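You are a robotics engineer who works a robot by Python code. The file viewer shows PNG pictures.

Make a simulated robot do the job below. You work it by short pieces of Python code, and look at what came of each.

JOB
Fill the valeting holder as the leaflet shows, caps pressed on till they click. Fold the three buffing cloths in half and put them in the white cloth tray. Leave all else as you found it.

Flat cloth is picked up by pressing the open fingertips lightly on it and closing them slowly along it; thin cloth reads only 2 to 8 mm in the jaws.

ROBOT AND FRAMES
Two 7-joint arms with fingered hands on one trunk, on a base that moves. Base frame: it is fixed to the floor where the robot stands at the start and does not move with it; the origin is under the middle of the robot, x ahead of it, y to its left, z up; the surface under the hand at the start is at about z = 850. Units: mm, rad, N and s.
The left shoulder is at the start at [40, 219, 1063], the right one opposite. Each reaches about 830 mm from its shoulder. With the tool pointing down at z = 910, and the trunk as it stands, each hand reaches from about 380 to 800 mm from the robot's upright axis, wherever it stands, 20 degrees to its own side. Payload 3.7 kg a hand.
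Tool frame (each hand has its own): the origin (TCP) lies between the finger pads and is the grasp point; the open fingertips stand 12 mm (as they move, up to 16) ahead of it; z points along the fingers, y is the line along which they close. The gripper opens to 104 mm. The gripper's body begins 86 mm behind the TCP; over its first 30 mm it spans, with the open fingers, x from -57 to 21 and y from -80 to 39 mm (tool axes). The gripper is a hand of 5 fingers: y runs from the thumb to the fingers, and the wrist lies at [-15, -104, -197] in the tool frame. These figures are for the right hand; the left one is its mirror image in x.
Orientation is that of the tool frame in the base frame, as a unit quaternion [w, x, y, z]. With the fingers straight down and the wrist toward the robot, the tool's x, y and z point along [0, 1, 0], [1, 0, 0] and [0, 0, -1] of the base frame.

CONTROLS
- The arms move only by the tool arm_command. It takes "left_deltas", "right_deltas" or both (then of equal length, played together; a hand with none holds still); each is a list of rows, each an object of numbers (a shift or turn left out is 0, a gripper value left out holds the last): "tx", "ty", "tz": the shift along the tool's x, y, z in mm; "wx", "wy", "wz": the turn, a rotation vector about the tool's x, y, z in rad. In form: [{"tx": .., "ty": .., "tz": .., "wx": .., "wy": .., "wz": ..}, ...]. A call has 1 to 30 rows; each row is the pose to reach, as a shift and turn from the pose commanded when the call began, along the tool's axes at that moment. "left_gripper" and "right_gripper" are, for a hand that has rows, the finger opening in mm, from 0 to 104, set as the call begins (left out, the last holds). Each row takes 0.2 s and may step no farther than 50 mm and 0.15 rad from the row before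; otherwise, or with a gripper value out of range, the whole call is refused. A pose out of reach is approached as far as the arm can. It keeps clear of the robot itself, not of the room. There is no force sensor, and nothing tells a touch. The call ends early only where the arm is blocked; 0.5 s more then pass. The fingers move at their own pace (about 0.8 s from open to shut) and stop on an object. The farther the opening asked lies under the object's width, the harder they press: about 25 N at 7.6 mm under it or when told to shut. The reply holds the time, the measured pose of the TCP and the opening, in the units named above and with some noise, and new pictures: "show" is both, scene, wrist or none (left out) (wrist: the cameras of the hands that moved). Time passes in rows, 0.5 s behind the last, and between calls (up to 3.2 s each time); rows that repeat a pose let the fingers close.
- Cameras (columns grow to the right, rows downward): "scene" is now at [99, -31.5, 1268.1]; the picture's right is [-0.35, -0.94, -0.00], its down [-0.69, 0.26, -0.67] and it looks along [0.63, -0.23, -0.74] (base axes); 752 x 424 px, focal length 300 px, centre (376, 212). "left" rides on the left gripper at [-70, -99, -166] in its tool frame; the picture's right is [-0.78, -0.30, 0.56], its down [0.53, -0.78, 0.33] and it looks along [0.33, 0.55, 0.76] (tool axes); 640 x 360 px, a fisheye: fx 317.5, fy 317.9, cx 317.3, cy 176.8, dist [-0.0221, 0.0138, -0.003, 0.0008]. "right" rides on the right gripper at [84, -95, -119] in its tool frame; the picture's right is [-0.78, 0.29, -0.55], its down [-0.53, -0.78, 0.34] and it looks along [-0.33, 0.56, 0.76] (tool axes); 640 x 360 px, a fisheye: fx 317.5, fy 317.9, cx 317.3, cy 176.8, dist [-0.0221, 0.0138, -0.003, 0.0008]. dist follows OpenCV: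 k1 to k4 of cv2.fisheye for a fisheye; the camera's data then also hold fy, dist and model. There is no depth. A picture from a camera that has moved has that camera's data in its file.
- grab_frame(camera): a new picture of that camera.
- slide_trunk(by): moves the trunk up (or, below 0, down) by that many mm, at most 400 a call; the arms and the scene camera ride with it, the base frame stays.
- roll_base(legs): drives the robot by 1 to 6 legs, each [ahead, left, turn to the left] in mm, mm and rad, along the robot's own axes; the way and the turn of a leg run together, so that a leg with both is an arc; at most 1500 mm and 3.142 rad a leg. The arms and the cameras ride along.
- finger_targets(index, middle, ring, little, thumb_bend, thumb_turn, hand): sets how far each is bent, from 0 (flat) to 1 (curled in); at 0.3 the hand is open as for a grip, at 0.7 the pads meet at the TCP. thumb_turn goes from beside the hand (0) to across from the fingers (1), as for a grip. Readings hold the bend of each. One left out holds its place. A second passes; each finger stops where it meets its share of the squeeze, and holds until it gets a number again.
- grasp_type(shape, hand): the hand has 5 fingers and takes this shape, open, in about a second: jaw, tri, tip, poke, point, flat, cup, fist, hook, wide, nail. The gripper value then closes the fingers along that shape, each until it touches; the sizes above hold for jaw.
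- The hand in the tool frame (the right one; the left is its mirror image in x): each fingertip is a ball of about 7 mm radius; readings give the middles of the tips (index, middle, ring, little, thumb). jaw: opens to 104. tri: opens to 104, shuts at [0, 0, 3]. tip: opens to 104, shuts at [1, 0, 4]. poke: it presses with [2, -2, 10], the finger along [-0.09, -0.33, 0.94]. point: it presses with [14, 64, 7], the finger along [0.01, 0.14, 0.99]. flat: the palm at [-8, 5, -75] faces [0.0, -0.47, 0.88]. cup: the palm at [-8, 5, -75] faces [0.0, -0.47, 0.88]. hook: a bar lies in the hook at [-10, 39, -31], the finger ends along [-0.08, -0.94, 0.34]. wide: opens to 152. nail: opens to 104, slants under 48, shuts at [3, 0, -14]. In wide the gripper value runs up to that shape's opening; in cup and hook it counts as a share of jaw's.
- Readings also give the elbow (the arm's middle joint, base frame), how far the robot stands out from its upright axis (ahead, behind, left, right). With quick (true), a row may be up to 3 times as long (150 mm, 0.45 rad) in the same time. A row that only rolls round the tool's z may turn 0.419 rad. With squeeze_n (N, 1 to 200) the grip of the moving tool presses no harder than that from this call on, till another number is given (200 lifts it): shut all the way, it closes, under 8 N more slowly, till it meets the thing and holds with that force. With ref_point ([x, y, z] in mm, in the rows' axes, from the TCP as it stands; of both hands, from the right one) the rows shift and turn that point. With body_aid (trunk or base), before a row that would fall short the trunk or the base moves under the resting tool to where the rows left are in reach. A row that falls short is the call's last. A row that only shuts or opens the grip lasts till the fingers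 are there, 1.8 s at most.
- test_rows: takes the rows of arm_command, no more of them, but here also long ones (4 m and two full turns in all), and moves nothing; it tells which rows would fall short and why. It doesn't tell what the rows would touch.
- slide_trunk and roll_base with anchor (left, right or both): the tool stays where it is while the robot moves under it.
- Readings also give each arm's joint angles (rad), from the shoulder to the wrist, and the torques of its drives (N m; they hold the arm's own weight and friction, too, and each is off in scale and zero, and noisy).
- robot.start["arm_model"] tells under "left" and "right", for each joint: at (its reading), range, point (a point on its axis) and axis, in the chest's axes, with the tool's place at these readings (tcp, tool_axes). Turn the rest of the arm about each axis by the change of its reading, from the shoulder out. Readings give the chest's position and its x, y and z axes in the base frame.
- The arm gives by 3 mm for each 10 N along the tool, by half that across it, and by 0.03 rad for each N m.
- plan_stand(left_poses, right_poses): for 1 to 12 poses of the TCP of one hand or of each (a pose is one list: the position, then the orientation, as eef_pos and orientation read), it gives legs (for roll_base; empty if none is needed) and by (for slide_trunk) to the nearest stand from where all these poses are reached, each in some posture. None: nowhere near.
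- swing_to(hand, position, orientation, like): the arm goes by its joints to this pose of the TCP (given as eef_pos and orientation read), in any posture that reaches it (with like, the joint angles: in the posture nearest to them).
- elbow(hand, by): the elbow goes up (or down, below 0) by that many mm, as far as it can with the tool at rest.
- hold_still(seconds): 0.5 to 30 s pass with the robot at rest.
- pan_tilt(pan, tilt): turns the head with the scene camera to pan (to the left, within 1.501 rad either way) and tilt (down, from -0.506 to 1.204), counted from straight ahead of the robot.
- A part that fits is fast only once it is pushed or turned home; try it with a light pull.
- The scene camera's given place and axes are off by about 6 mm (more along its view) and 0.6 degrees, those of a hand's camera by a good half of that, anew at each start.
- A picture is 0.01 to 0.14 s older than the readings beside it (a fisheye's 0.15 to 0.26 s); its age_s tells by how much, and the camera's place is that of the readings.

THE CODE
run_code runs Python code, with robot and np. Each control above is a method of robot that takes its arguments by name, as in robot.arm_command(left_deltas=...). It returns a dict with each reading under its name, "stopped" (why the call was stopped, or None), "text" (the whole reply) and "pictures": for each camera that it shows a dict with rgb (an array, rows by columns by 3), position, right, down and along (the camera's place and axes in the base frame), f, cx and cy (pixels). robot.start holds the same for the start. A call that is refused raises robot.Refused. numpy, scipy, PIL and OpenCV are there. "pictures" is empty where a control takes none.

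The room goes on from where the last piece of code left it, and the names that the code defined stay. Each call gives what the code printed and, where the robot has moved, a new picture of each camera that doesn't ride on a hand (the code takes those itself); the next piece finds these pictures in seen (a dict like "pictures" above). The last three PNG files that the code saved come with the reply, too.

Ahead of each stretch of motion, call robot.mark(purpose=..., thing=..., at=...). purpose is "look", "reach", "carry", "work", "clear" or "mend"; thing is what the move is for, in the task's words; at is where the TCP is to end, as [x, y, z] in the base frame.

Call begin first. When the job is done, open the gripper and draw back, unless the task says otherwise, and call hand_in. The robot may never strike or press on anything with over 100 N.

Request:
begin()

```text
The code runs in /workdir/runs/start0.
time: 0.0
left_eef_pos: [478.2, -62.3, 1081.9]
left_orientation: [0.002, 0.706, 0.708, -0.002]
left_grip_width: 103.6
left_shape: jaw
left_bend: [0.3, 0.3, 0.3, 0.3, 0.3, 0.97]
left_fingertips: [[-6.5, 58.3, 2.4], [11.9, 59.4, 3.8], [27.9, 60.5, -0.7], [42.8, 57.6, -18.8], [0.1, -58.8, 2.4]]
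left_joint angles: [1.834, 0.058, -1.162, 1.487, 1.134, -1.888, 1.285]
left_joint torques: [13.17, 1.86, 7.3, -1.39, -0.81, 0.15, -0.1]
left_elbow: [345.0, 219.0, 1153.0]
right_eef_pos: [327.0, -359.7, 1089.2]
right_orientation: [-0.002, 0.704, 0.71, 0.003]
right_grip_width: 103.6
right_shape: jaw
right_bend: [0.3, 0.3, 0.3, 0.3, 0.3, 0.97]
right_fingertips: [[6.1, 57.6, 2.8], [-11.2, 58.5, 4.1], [-28.1, 59.0, -0.6], [-43.5, 56.9, -19.6], [0.3, -59.0, 1.6]]
right_joint angles: [0.471, 1.777, 0.307, 2.142, 1.817, -1.562, 0.616]
right_joint torques: [3.95, 9.06, 4.96, -2.96, -0.35, 0.81, -0.05]
right_elbow: [25.0, -528.0, 1135.1]
trunk travel left (down, up): [-300.0, 171.0]
robot x, y, heading: [2.5, -1.4, 0.001]
stands out: [550.0, 400.0, 280.0, 600.0]
chest position: [0.8, -2.2, 1062.3]
chest axes: [[1.0, 0.0, -0.0008], [0.0, 1.0, 0.0021], [0.0008, -0.0021, 1.0]]
head pan, tilt: [-0.354, 0.831]
at 0 s; pictures: scene
```

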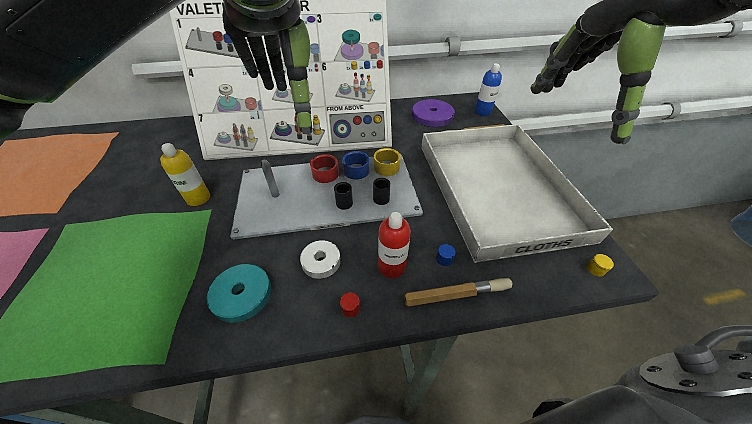

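```python
import numpy as np, cv2, json
from PIL import Image
print(robot.start.keys())
print(robot.start['arm_model'])
print({k:(v if k!='rgb' else v.shape) for k,v in robot.start['pictures']['scene'].items()})
def save(p,name,crop=None,s=2):
    im=p['rgb'] if isinstance(p,dict) else p
    if crop: im=im[crop[1]:crop[3],crop[0]:crop[2]]
    im=cv2.resize(im,None,fx=s,fy=s,interpolation=cv2.INTER_CUBIC)
    Image.fromarray(im).save(name)
s0=robot.start['pictures']['scene']
save(s0,'a.png',s=2)
save(s0,'b.png',crop=(160,0,410,170),s=6)
print([m for m in dir(robot) if not m.startswith('_')])
```

```text
dict_keys(['stopped', 'text', 'time', 'left_eef_pos', 'left_orientation', 'left_grip_width', 'left_shape', 'left_bend', 'left_fingertips', 'left_joint angles', 'left_joint torques', 'left_elbow', 'right_eef_pos', 'right_orientation', 'right_grip_width', 'right_shape', 'right_bend', 'right_fingertips', 'right_joint angles', 'right_joint torques', 'right_elbow', 'trunk travel left (down, up)', 'robot x, y, heading', 'stands out', 'chest position', 'chest axes', 'head pan, tilt', 'pictures', 'arm_model'])
{'left': {'at': [1.83399, 0.05847, -1.16204, 1.48702, 1.13464, -1.88845, 1.28491], 'range': [[-1.15192, 2.96706], [-0.40143, 2.56563], [-2.56563, 2.56563], [0.03491, 2.51327], [-2.86234, 2.86234], [-2.00713, 2.00713], [-3.00197, 3.00197]], 'point': [[39.1, 152.9, 0.3], [39.1, 221.4, 0.2], [130.8, 227.0, 24.9], [343.8, 221.8, 90.8], [365.8, 139.5, 134.6], [371.5, -41.1, 218.3], [404.7, -41.4, 174.4]], 'axis': [[0.0, -1.0, 0.0021], [-0.261, 0.002, 0.9653], [-0.9637, -0.0589, -0.2604], [0.2619, -0.3987, -0.8789], [-0.0287, 0.9071, -0.42], [-0.7638, -0.291, -0.5762], [-0.6036, 0.0056, 0.7973]], 'slides': [False, False, False, False, False, False, False], 'tcp': [476.4, -57.7, 21.4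], 'tool_axes': [[-0.0041, 0.9999, -0.0102], [1.0, 0.0041, 0.0022], [0.0022, -0.0101, -0.9999]]}, 'right': {'at': [0.47141, 1.77692, 0.30683, 2.14152, 1.81759, -1.56242, 0.61593], 'range': [[-1.15192, 2.96706], [-0.40143, 2.56563], [-2.56563, 2.56563], [0.03491, 2.51327], [-2.86234, 2.86234], [-2.00713, 2.00713], [-3.00197, 3.00197]], 'point': [[39.1, -148.4, 0.9], [39.1, -216.9, 1.1], [30.3, -310.0, 18.6], [23.9, -526.0, 73.5], [91.1, -487.2, 129.7], [220.8, -371.4, 226.6], [254.0, -371.0, 182.7]], 'axis': [[0.0, -1.0, 0.0021], [-0.8906, -0.001, -0.4548], [-0.0931, -0.9785, 0.1843], [-0.6934, 0.1965, 0.6933], [0.6516, 0.5819, 0.4867], [0.4678, -0.8133, 0.346], [0.6026, 0.0071, -0.798]], 'slides': [False, False, False, False, False, False, False], 'tcp': [325.4, -355.0, 29.5], 'tool_axes': [[-0.0083, 1.0, 0.0027], [1.0, 0.0083, 0.0011], [0.001, 0.0027, -1.0]]}}
{'position': array([  99. ,  -31.5, 1268.1]), 'right': array([-0.3476, -0.9377, -0.0017]), 'down': array([-0.6931,  0.2582, -0.673 ]), 'along': array([ 0.6315, -0.2327, -0.7397]), 'f': 300.2, 'cx': 376.0, 'cy': 212.0, 'age_s': 0.034, 'rgb': (424, 752, 3)}
['Refused', 'start']
at 0 s; pictures: a.png, b.png
```

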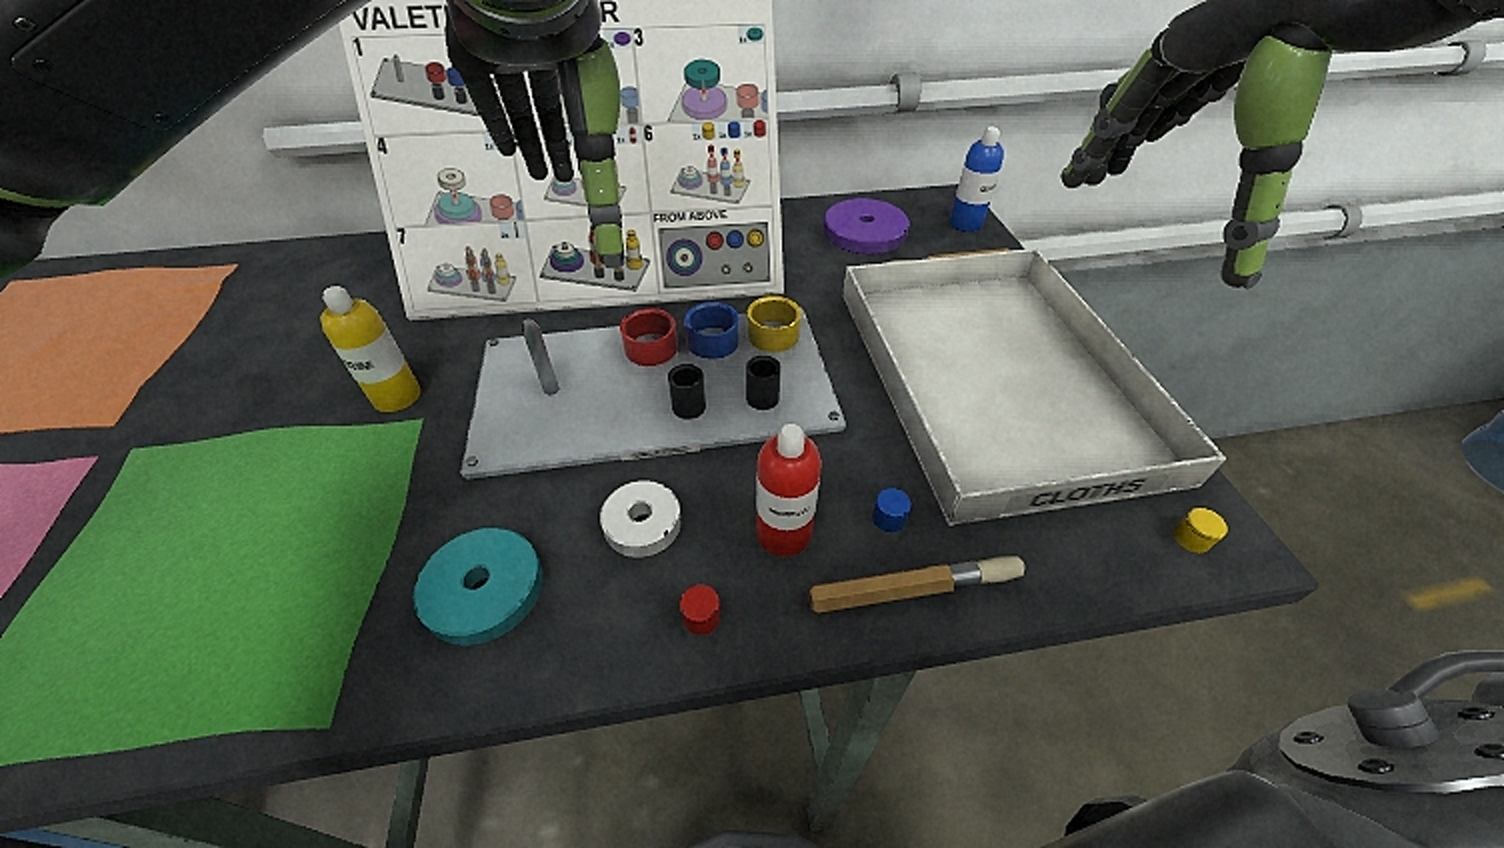

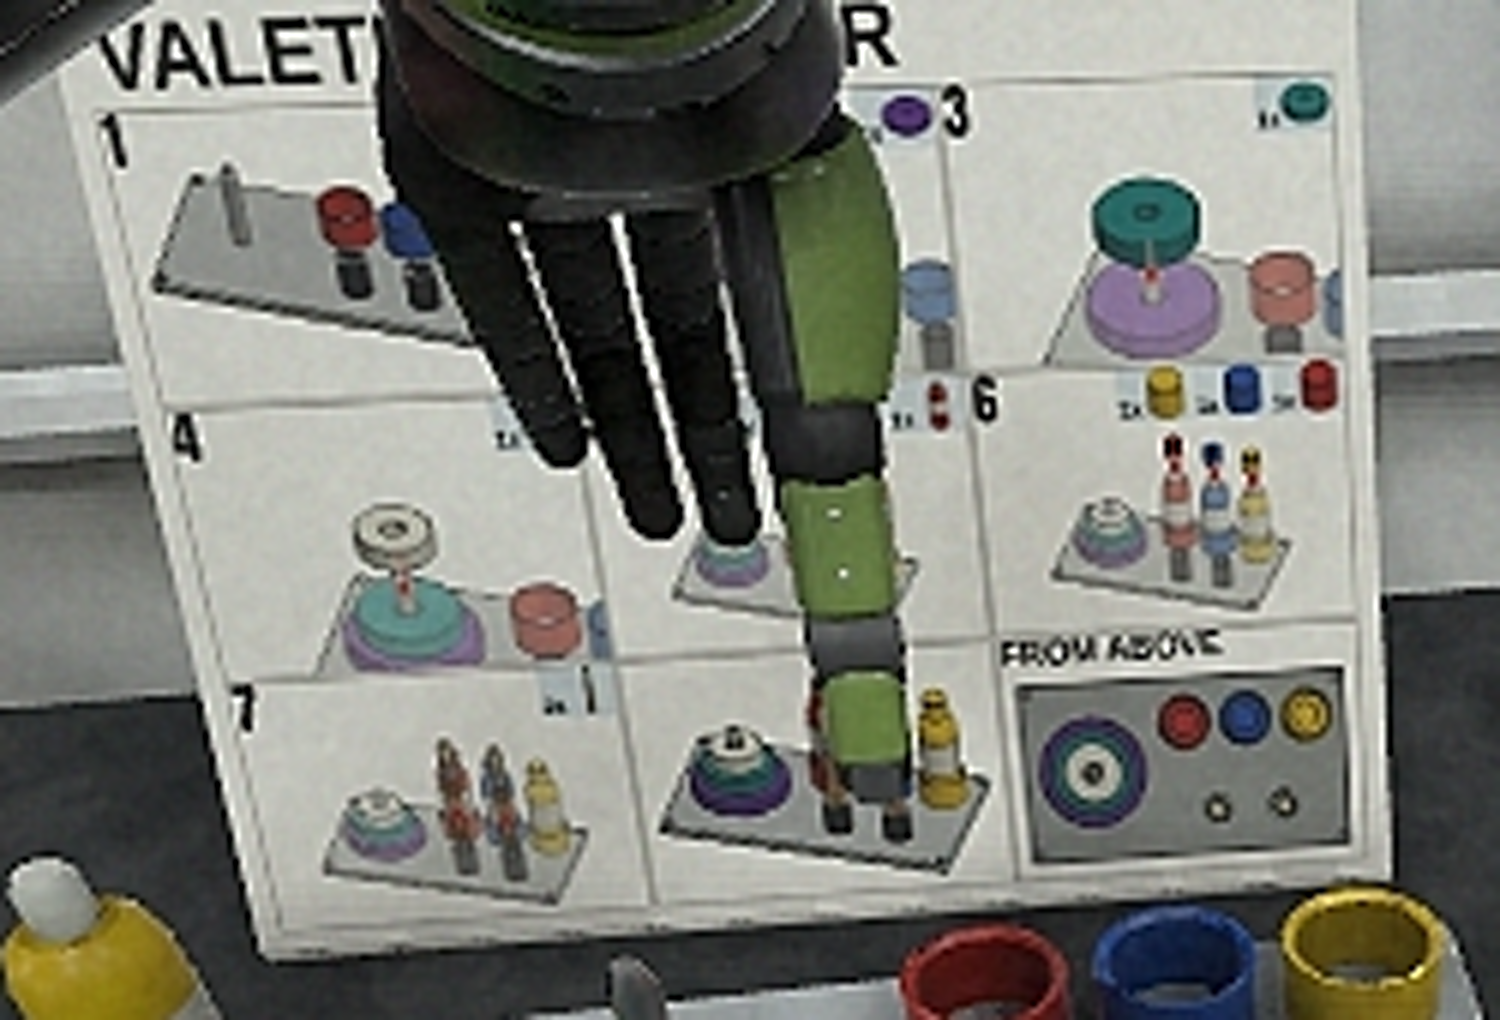

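```python
L0=robot.grab_frame(camera='left')['pictures']['left']
R0=robot.grab_frame(camera='right')['pictures']['right']
save(L0,'a.png',s=2); save(R0,'b.png',s=2)
for p in (L0,R0): print({k:(v if k!='rgb' else v.shape) for k,v in p.items()})
```

```text
{'position': array([ 378.5, -132.3, 1248.5]), 'right': array([-0.2965, -0.779 , -0.5524]), 'down': array([-0.7818,  0.5303, -0.3281]), 'along': array([ 0.5485,  0.3346, -0.7662]), 'f': 317.5, 'cx': 317.3, 'cy': 176.8, 'fy': 317.9, 'dist': array([-0.0221,  0.0138, -0.003 ,  0.0008]), 'model': 'fisheye', 'age_s': 0.179, 'rgb': (360, 640, 3)}
{'position': array([ 231.4, -278.2, 1208.2]), 'right': array([ 0.2977, -0.783 ,  0.5462]), 'down': array([-0.7716, -0.5342, -0.3452]), 'along': array([ 0.5621, -0.3187, -0.7632]), 'f': 317.5, 'cx': 317.3, 'cy': 176.8, 'fy': 317.9, 'dist': array([-0.0221,  0.0138, -0.003 ,  0.0008]), 'model': 'fisheye', 'age_s': 0.257, 'rgb': (360, 640, 3)}
at 0 s; pictures: a.png, b.png
```

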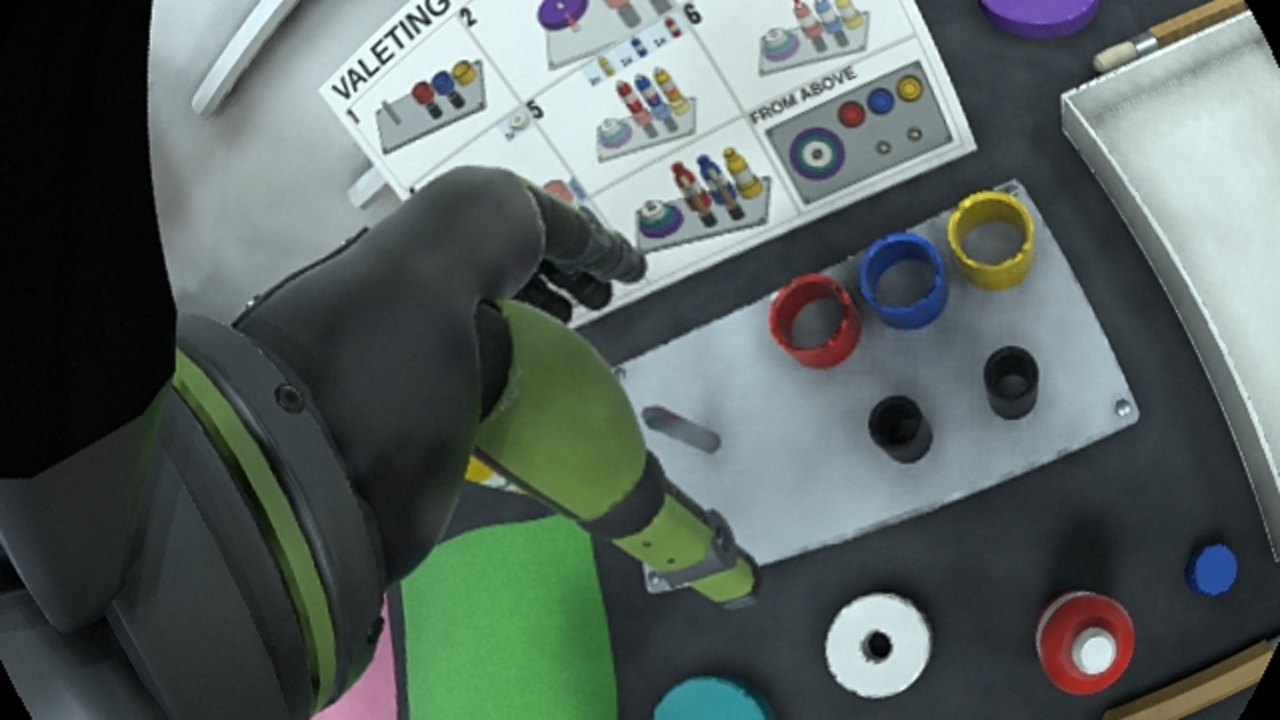

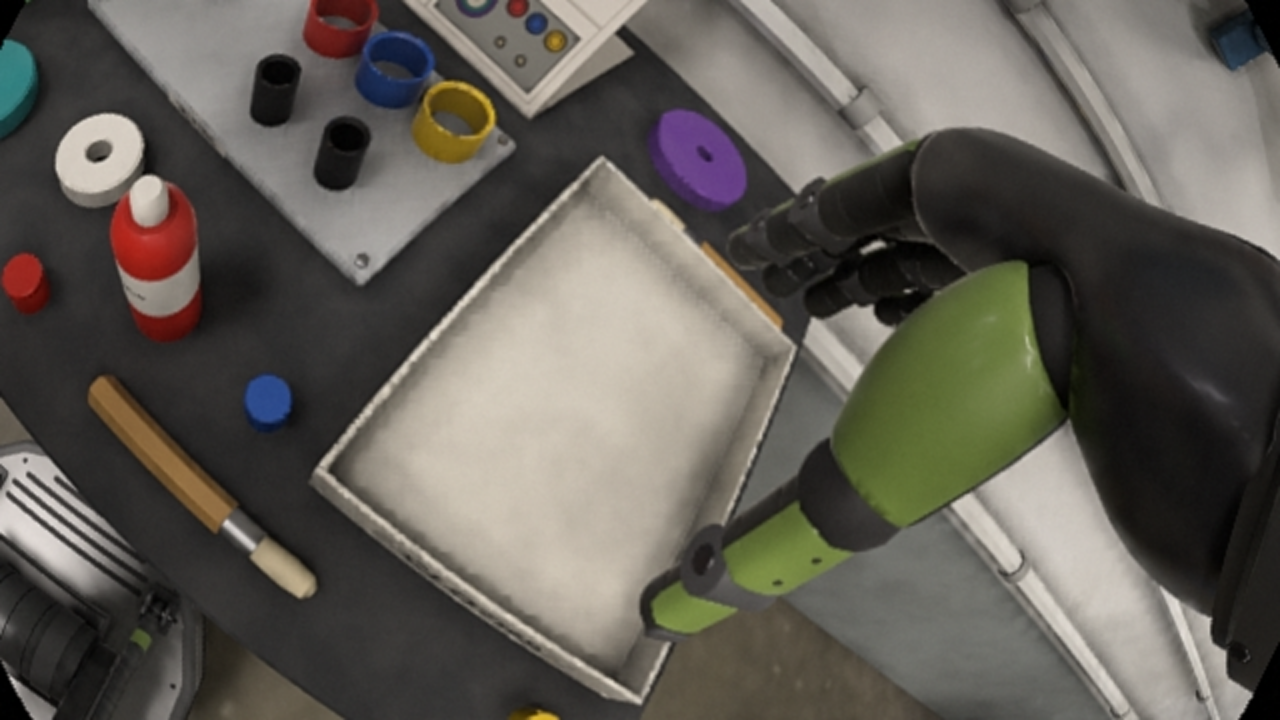

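```python
def avg(cam,n=4):
    ps=[robot.grab_frame(camera=cam)['pictures'][cam] for _ in range(n)]
    p=dict(ps[-1]); p['rgb']=np.mean([q['rgb'].astype(float) for q in ps],0).round().astype(np.uint8)
    return p
L0=avg('left',5); R0=avg('right',3); S0=avg('scene',4)
save(L0,'a.png',crop=(150,0,500,170),s=4.4)
save(L0,'b.png',crop=(285,0,415,135),s=8)
save(S0,'c.png',crop=(180,50,400,165),s=7)
print(robot.hold_still.__doc__)
```

```text
None
at 0 s; pictures: a.png, b.png, c.png
```

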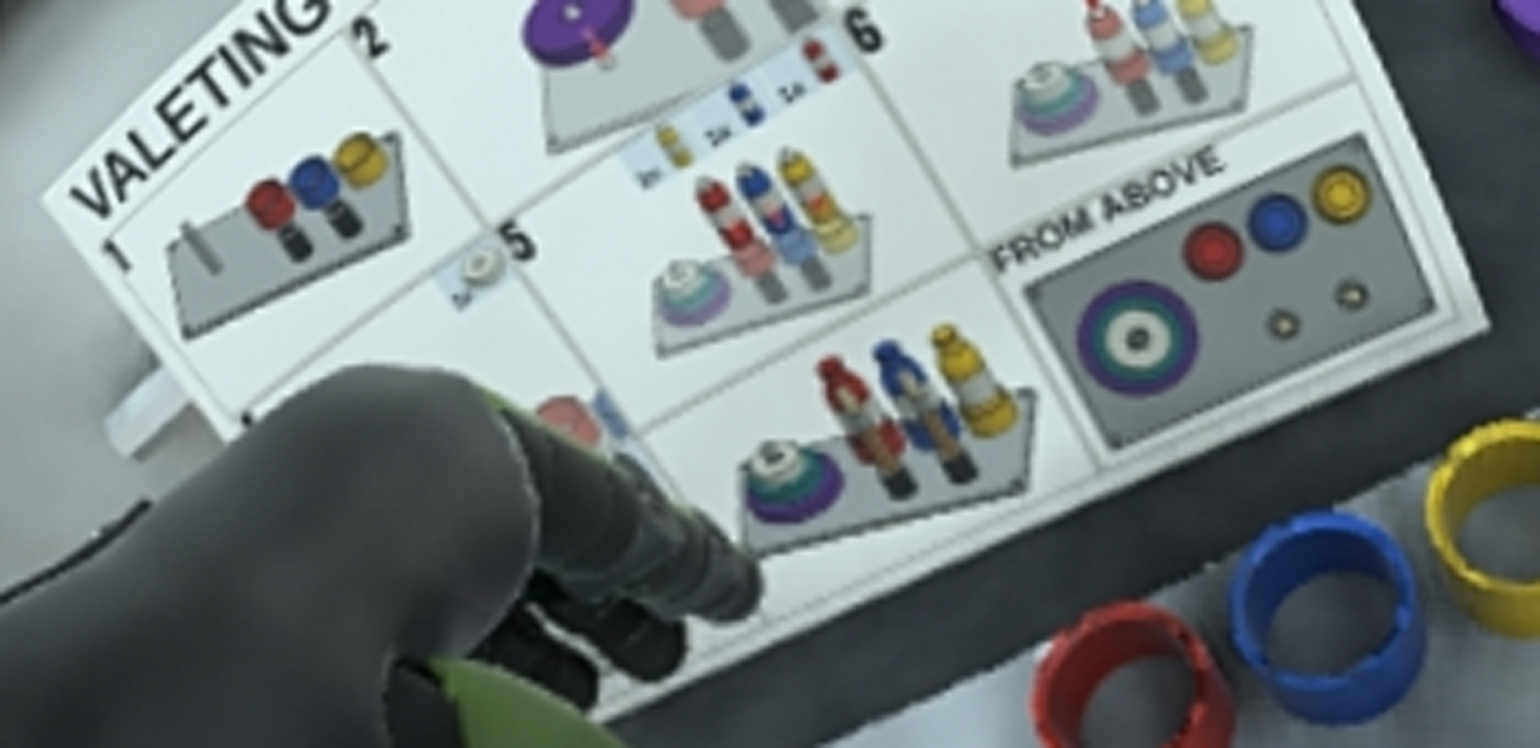

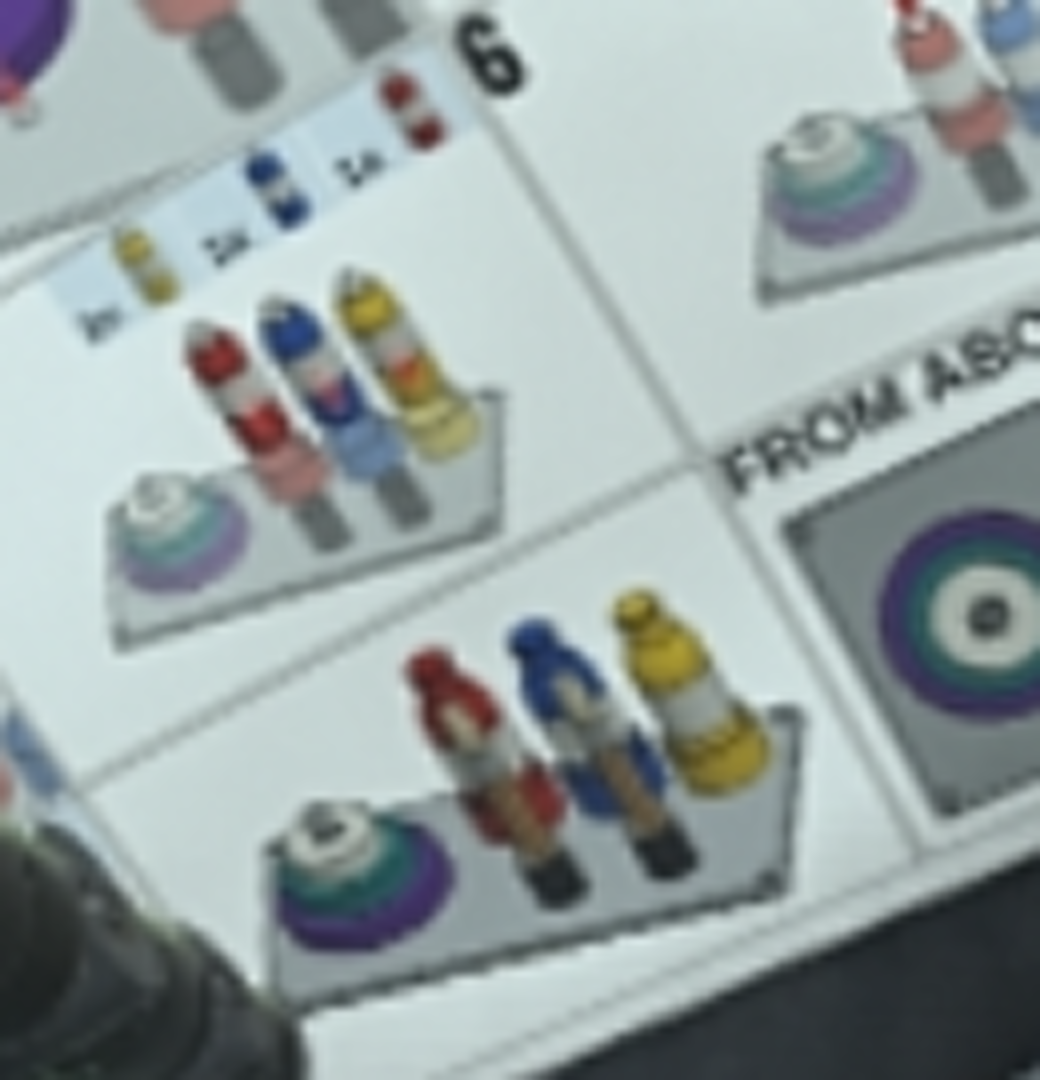

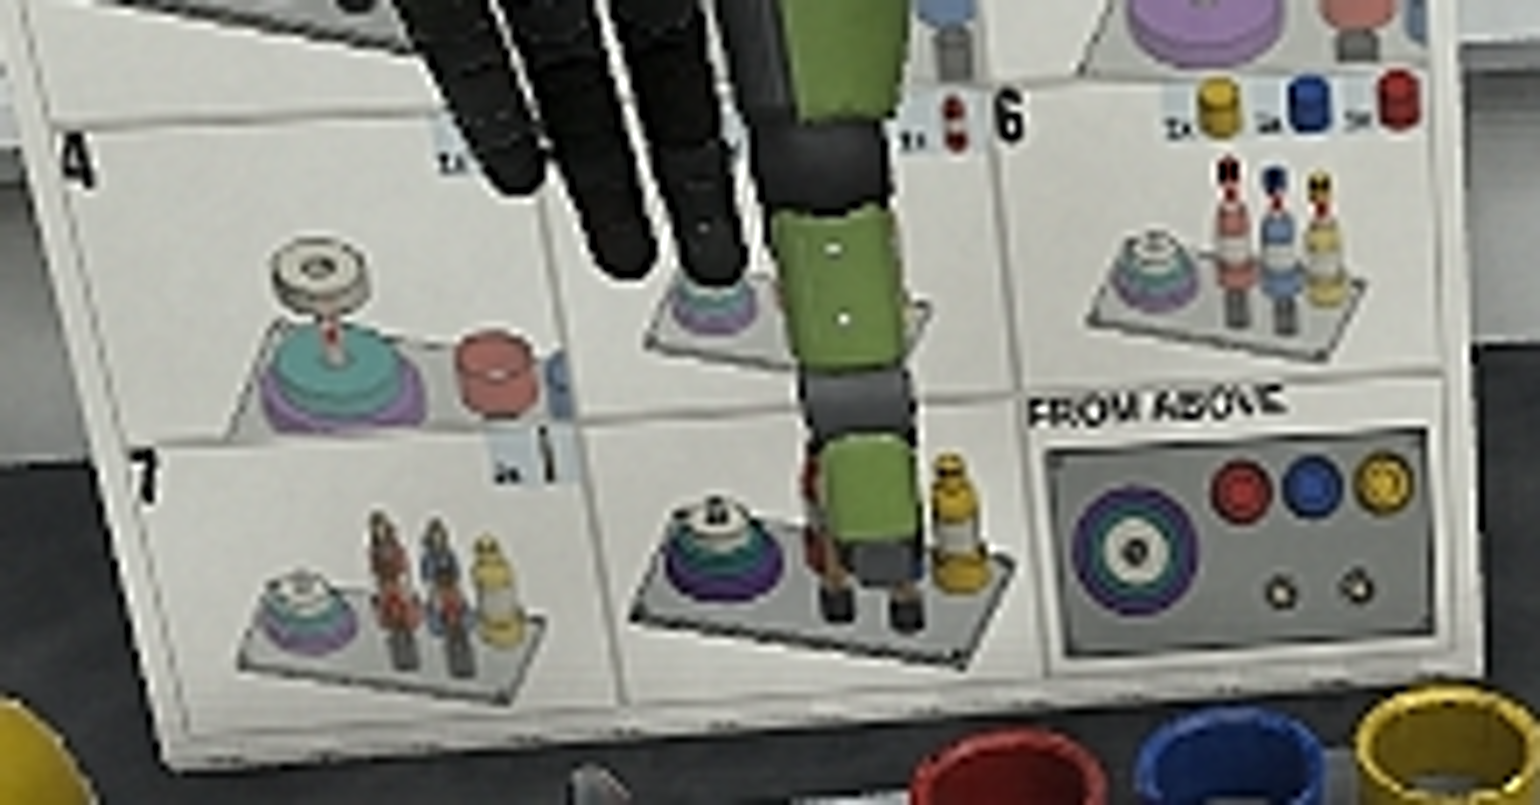

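```python
from scipy.spatial.transform import Rotation as Rot, Slerp
from scipy.optimize import least_squares
np.set_printoptions(precision=1,suppress=True,linewidth=160)
def camR(p): 
    M=np.stack([p['right'],p['down'],p['along']],1); U,_,Vt=np.linalg.svd(M); return U@Vt
def ray(p,u,v):
    if p.get('model')=='fisheye':
        x=(u-p['cx'])/p['f']; y=(v-p['cy'])/p['fy']; td=np.hypot(x,y); th=td; k=p['dist']
        for _ in range(10): th=td/(1+k[0]*th**2+k[1]*th**4+k[2]*th**6+k[3]*th**8)
        s=np.sin(th)/max(td,1e-9); d=np.array([x*s,y*s,np.cos(th)])
    else:
        d=np.array([(u-p['cx'])/p['f'],(v-p['cy'])/p['f'],1.]); d/=np.linalg.norm(d)
    return camR(p)@d
def proj(p,X):
    X=np.asarray(X,float); c=(X-p['position'])@camR(p)
    x,y,z=c[...,0],c[...,1],c[...,2]
    if p.get('model')=='fisheye':
        r=np.hypot(x,y); th=np.arctan2(r,z); k=p['dist']
        td=th*(1+k[0]*th**2+k[1]*th**4+k[2]*th**6+k[3]*th**8); s=td/np.maximum(r,1e-9)
        return np.stack([p['cx']+p['f']*x*s,p['cy']+p['fy']*y*s],-1)
    z=np.where(z>1e-6,z,1e-6)
    return np.stack([p['cx']+p['f']*x/z,p['cy']+p['f']*y/z],-1)
def onz(p,u,v,z):
    d=ray(p,u,v); return p['position']+d*(z-p['position'][2])/d[2]
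def tri(*obs):
    A=np.zeros((3,3)); b=np.zeros(3)
    for p,u,v in obs:
        d=ray(p,u,v); M=np.eye(3)-np.outer(d,d); A+=M; b+=M@p['position']
    X=np.linalg.solve(A,b)
    return X,[round(float(np.linalg.norm(np.cross(X-p['position'],ray(p,u,v)))),1) for p,u,v in obs]
def top(p,z,xr,yr,s=2.0,grid=50,name=None):
    xs=np.arange(xr[1],xr[0],-1/s); ys=np.arange(yr[1],yr[0],-1/s)
    XX,YY=np.meshgrid(xs,ys,indexing='ij'); uv=proj(p,np.stack([XX,YY,np.full_like(XX,z)],-1)).astype(np.float32)
    im=cv2.remap(p['rgb'],uv[...,0],uv[...,1],cv2.INTER_CUBIC)
    if grid:
        ov=im.copy()
        for x in np.arange(np.ceil(xr[0]/grid)*grid,xr[1],grid):
            r=int(round((xr[1]-x)*s)); cv2.line(ov,(0,r),(im.shape[1],r),(0,255,255),1); cv2.putText(im,str(int(x)),(2,r-2),0,0.45,(255,255,0),1);cv2.putText(ov,str(int(x)),(2,r-2),0,0.45,(255,255,0),1)
        for y in np.arange(np.ceil(yr[0]/grid)*grid,yr[1],grid):
            c=int(round((yr[1]-y)*s)); cv2.line(ov,(c,0),(c,im.shape[0]),(0,255,255),1); cv2.putText(im,str(int(y)),(c+2,12),0,0.45,(255,255,0),1);cv2.putText(ov,str(int(y)),(c+2,12),0,0.45,(255,255,0),1)
        im=cv2.addWeighted(im,0.7,ov,0.3,0)
    if name: Image.fromarray(im).save(name)
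    return im
def zoom(p,crop,s,name,pts=None,step=10):
    im=p['rgb'][crop[1]:crop[3],crop[0]:crop[2]]
    im=cv2.resize(im,None,fx=s,fy=s,interpolation=cv2.INTER_CUBIC)
    for u in range(int(np.ceil(crop[0]/step)*step),crop[2],step):
        c=int((u-crop[0]+0.5)*s); cv2.line(im,(c,0),(c,6),(255,255,0),1); cv2.putText(im,str(u),(c-10,18),0,0.35,(255,255,0),1)
    for v in range(int(np.ceil(crop[1]/step)*step),crop[3],step):
        r=int((v-crop[1]+0.5)*s); cv2.line(im,(0,r),(6,r),(255,255,0),1); cv2.putText(im,str(v),(8,r+4),0,0.35,(255,255,0),1)
    if pts is not None:
        for q in proj(p,np.array(pts).reshape(-1,3)):
            cv2.circle(im,(int(round((q[0]-crop[0]+0.5)*s)),int(round((q[1]-crop[1]+0.5)*s))),1,(255,0,255),-1)
    if name: Image.fromarray(im).save(name)
    return im
# pixel coords from 2x pictures -> (x/2-0.25)
def h(p,x,y): return (p,x/2-0.25,y/2-0.25)
print('white hole',tri(h(S0,639,511),h(L0,877,646),h(R0,99,151)))
print('plate screw FR',tri(h(S0,834,415),h(L0,1123,407),h(R0,362,261)))
print('red nozzle',tri(h(S0,792,433),h(L0,1096,655),h(R0,149,187)))
print('blue cap top',tri(h(S0,893,502),h(L0,1216,570),h(R0,268,396)))
print('yellow ring top',tri(h(S0,775,308),h(L0,991,229),h(R0,457,107)))
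print('blue ring top',tri(h(S0,712,315),h(L0,901,271),h(R0,397,57)))
print('tube R top',tri(h(S0,764,366),h(L0,1011,371),h(R0,346,135)))
print('tube L top',tri(h(S0,686,376),h(L0,895,420),h(R0,278,71)))
print('tray corner BL',tri(h(S0,847,267),h(L0,1062,96),h(R0,603,157)))
print('purple hole',tri(h(S0,867,218),h(R0,705,153)))
print('post top',tri(h(S0,530,324),h(L0,650,414)))
print('post base',tri(h(S0,551,389),h(L0,712,443)))
top(S0,850,(200,800),(-520,300),s=1.8,name='a.png')
top(L0,850,(200,800),(-520,300),s=1.8,name='b.png')
top(R0,850,(200,800),(-520,300),s=1.8,name='c.png')
```

```text
white hole (array([381.8, -42.6, 868.2]), [3.3, 1.9, 1.5])
plate screw FR (array([ 426.6, -234.2,  867. ]), [2.3, 4.4, 2.5])
red nozzle (array([ 334. , -148.6,  973.7]), [2.8, 2.6, 1.7])
blue cap top (array([ 318.7, -233.9,  876.5]), [3.6, 4.3, 1.8])
yellow ring top (array([ 551.7, -223.1,  900.6]), [1.0, 5.2, 5.9])
blue ring top (array([ 565.6, -161.9,  896.1]), [2.9, 4.5, 6.6])
tube R top (array([ 473.1, -181.8,  903.1]), [1.2, 4.4, 4.0])
tube L top (array([ 487.4, -112.3,  900. ]), [1.3, 3.1, 3.6])
tray corner BL (array([ 605.6, -331.3,  892.7]), [1.0, 6.2, 5.3])
purple hole (array([ 699. , -405.6,  887. ]), [1.2, 1.2])
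post top (array([555.1,   5.9, 942.3]), [0.2, 0.2])
post base (array([554.6,   6.1, 863.5]), [1.1, 1.1])
at 0 s; pictures: a.png, b.png, c.png
```

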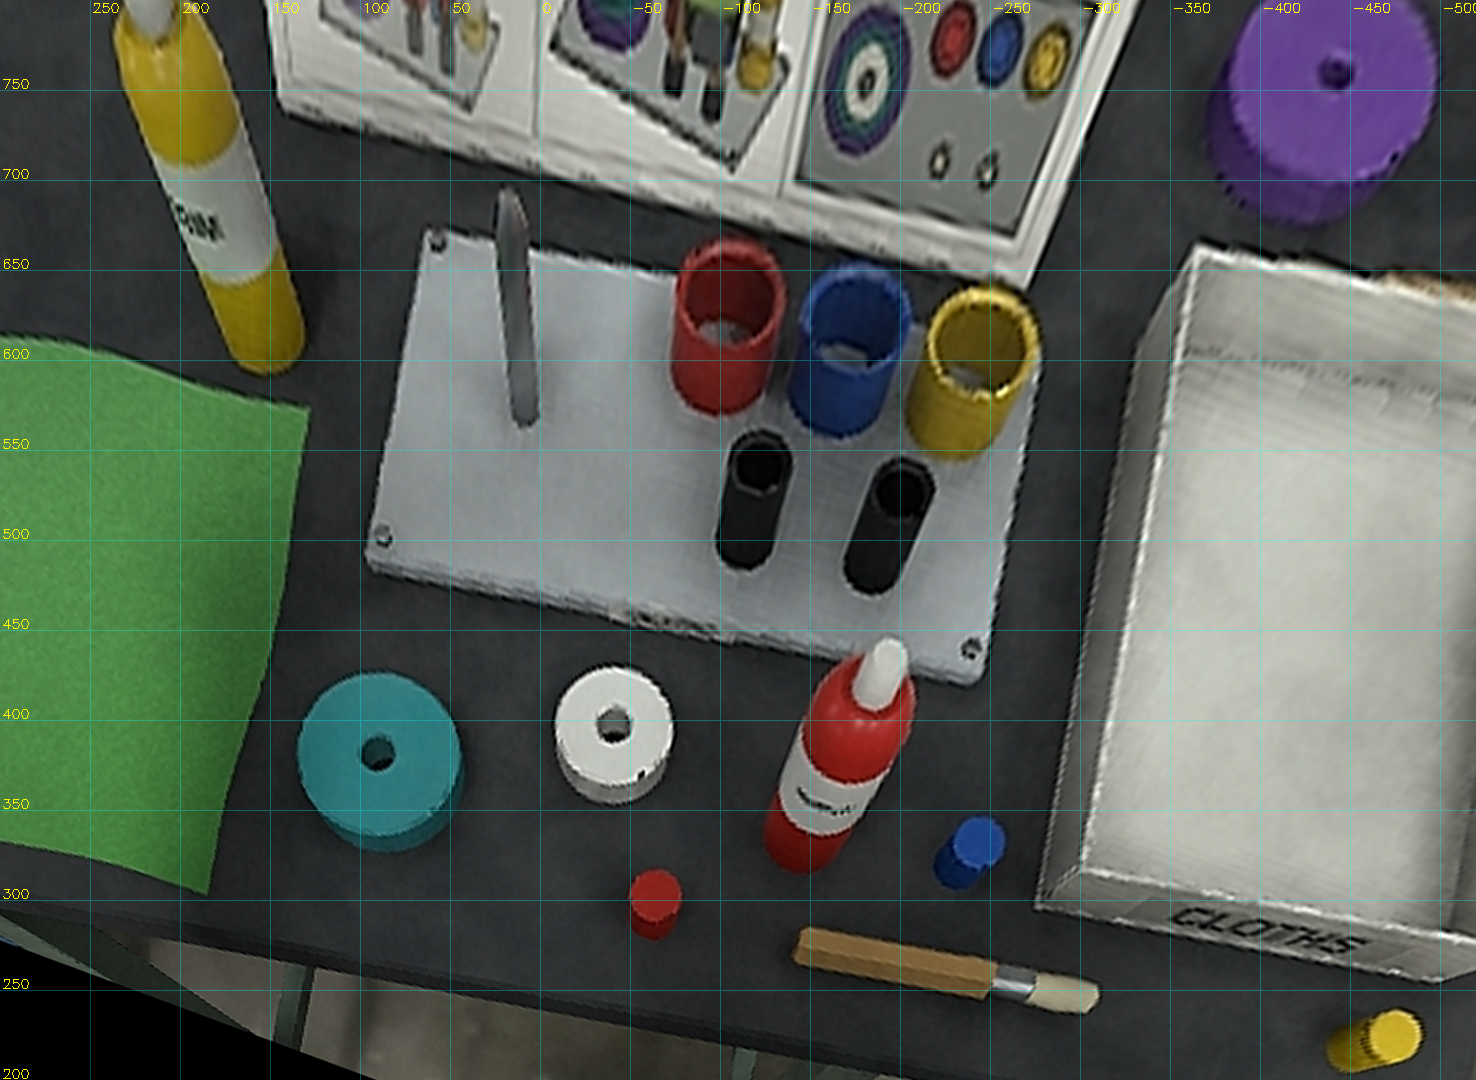

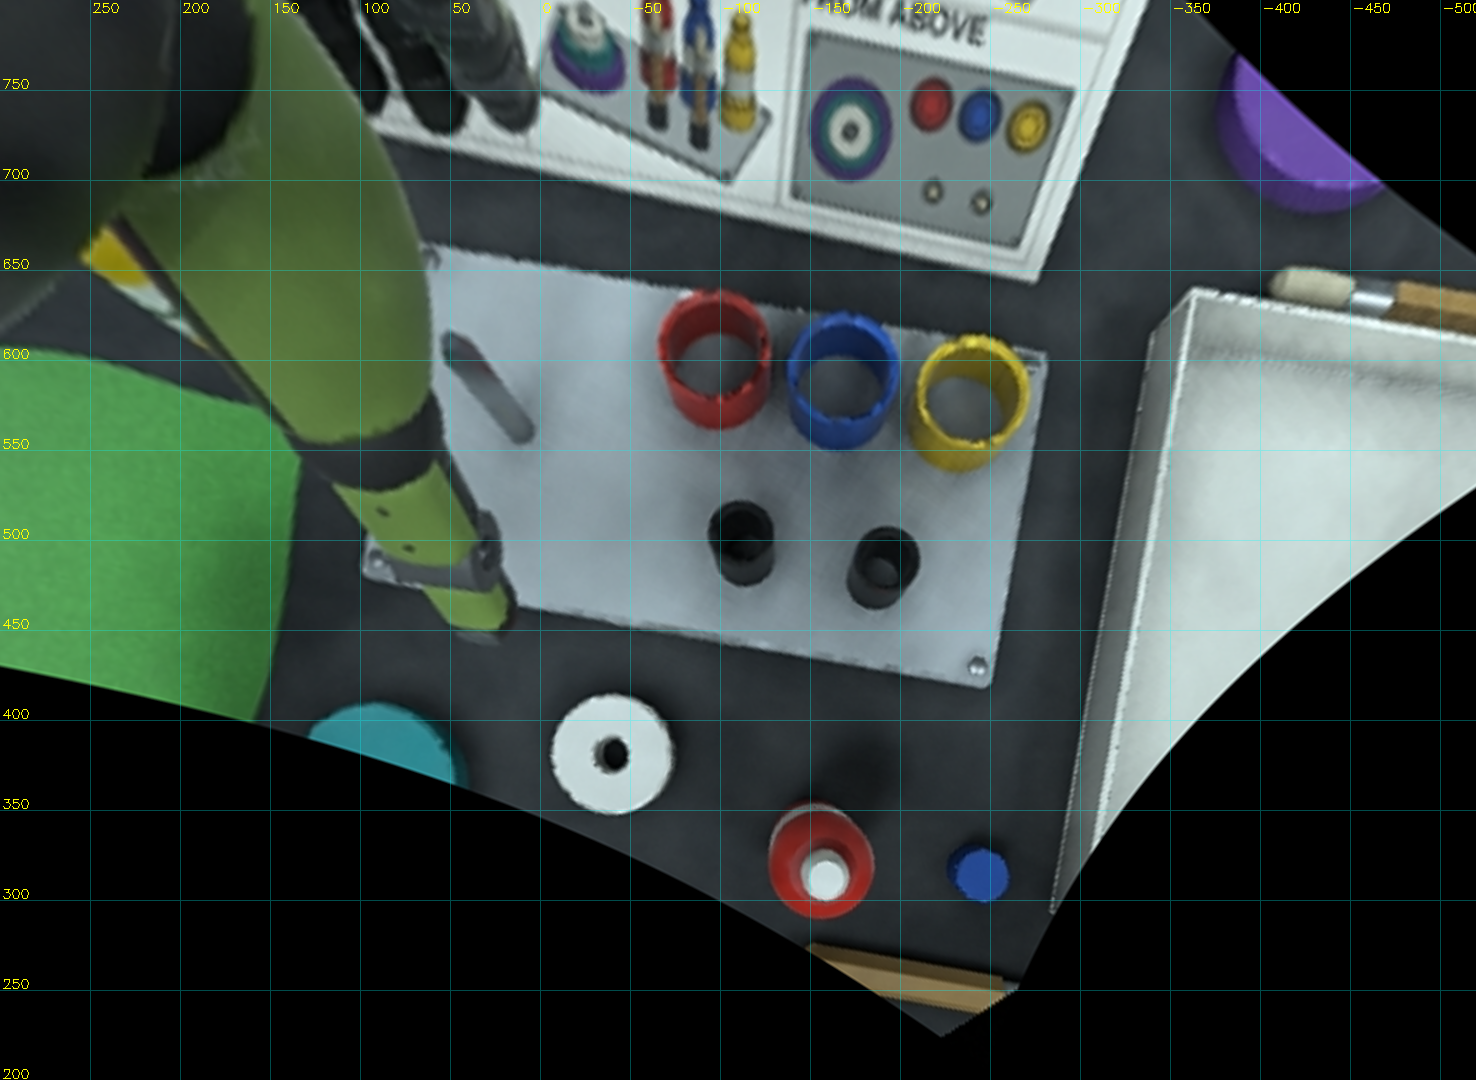

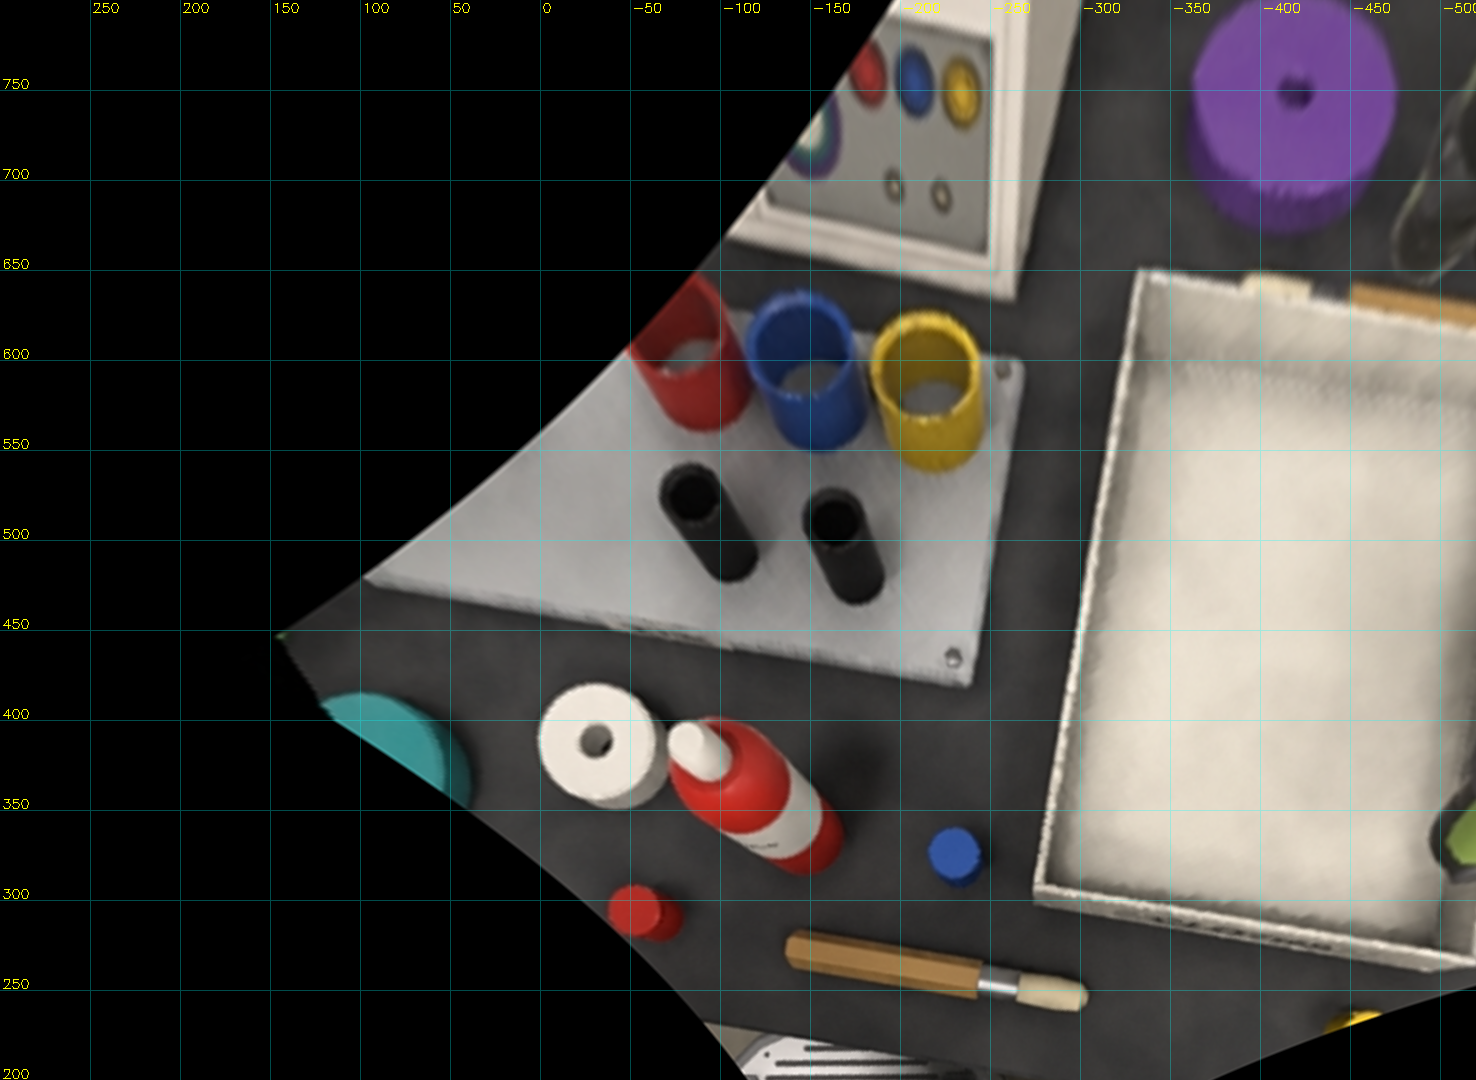

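```python
zoom(S0,(220,135,435,250),7,'a.png')
zoom(L0,(295,80,580,305),5,'b.png')
zoom(R0,(0,0,280,180),5.4,'c.png')
```

```text
at 0 s; pictures: a.png, b.png, c.png
```

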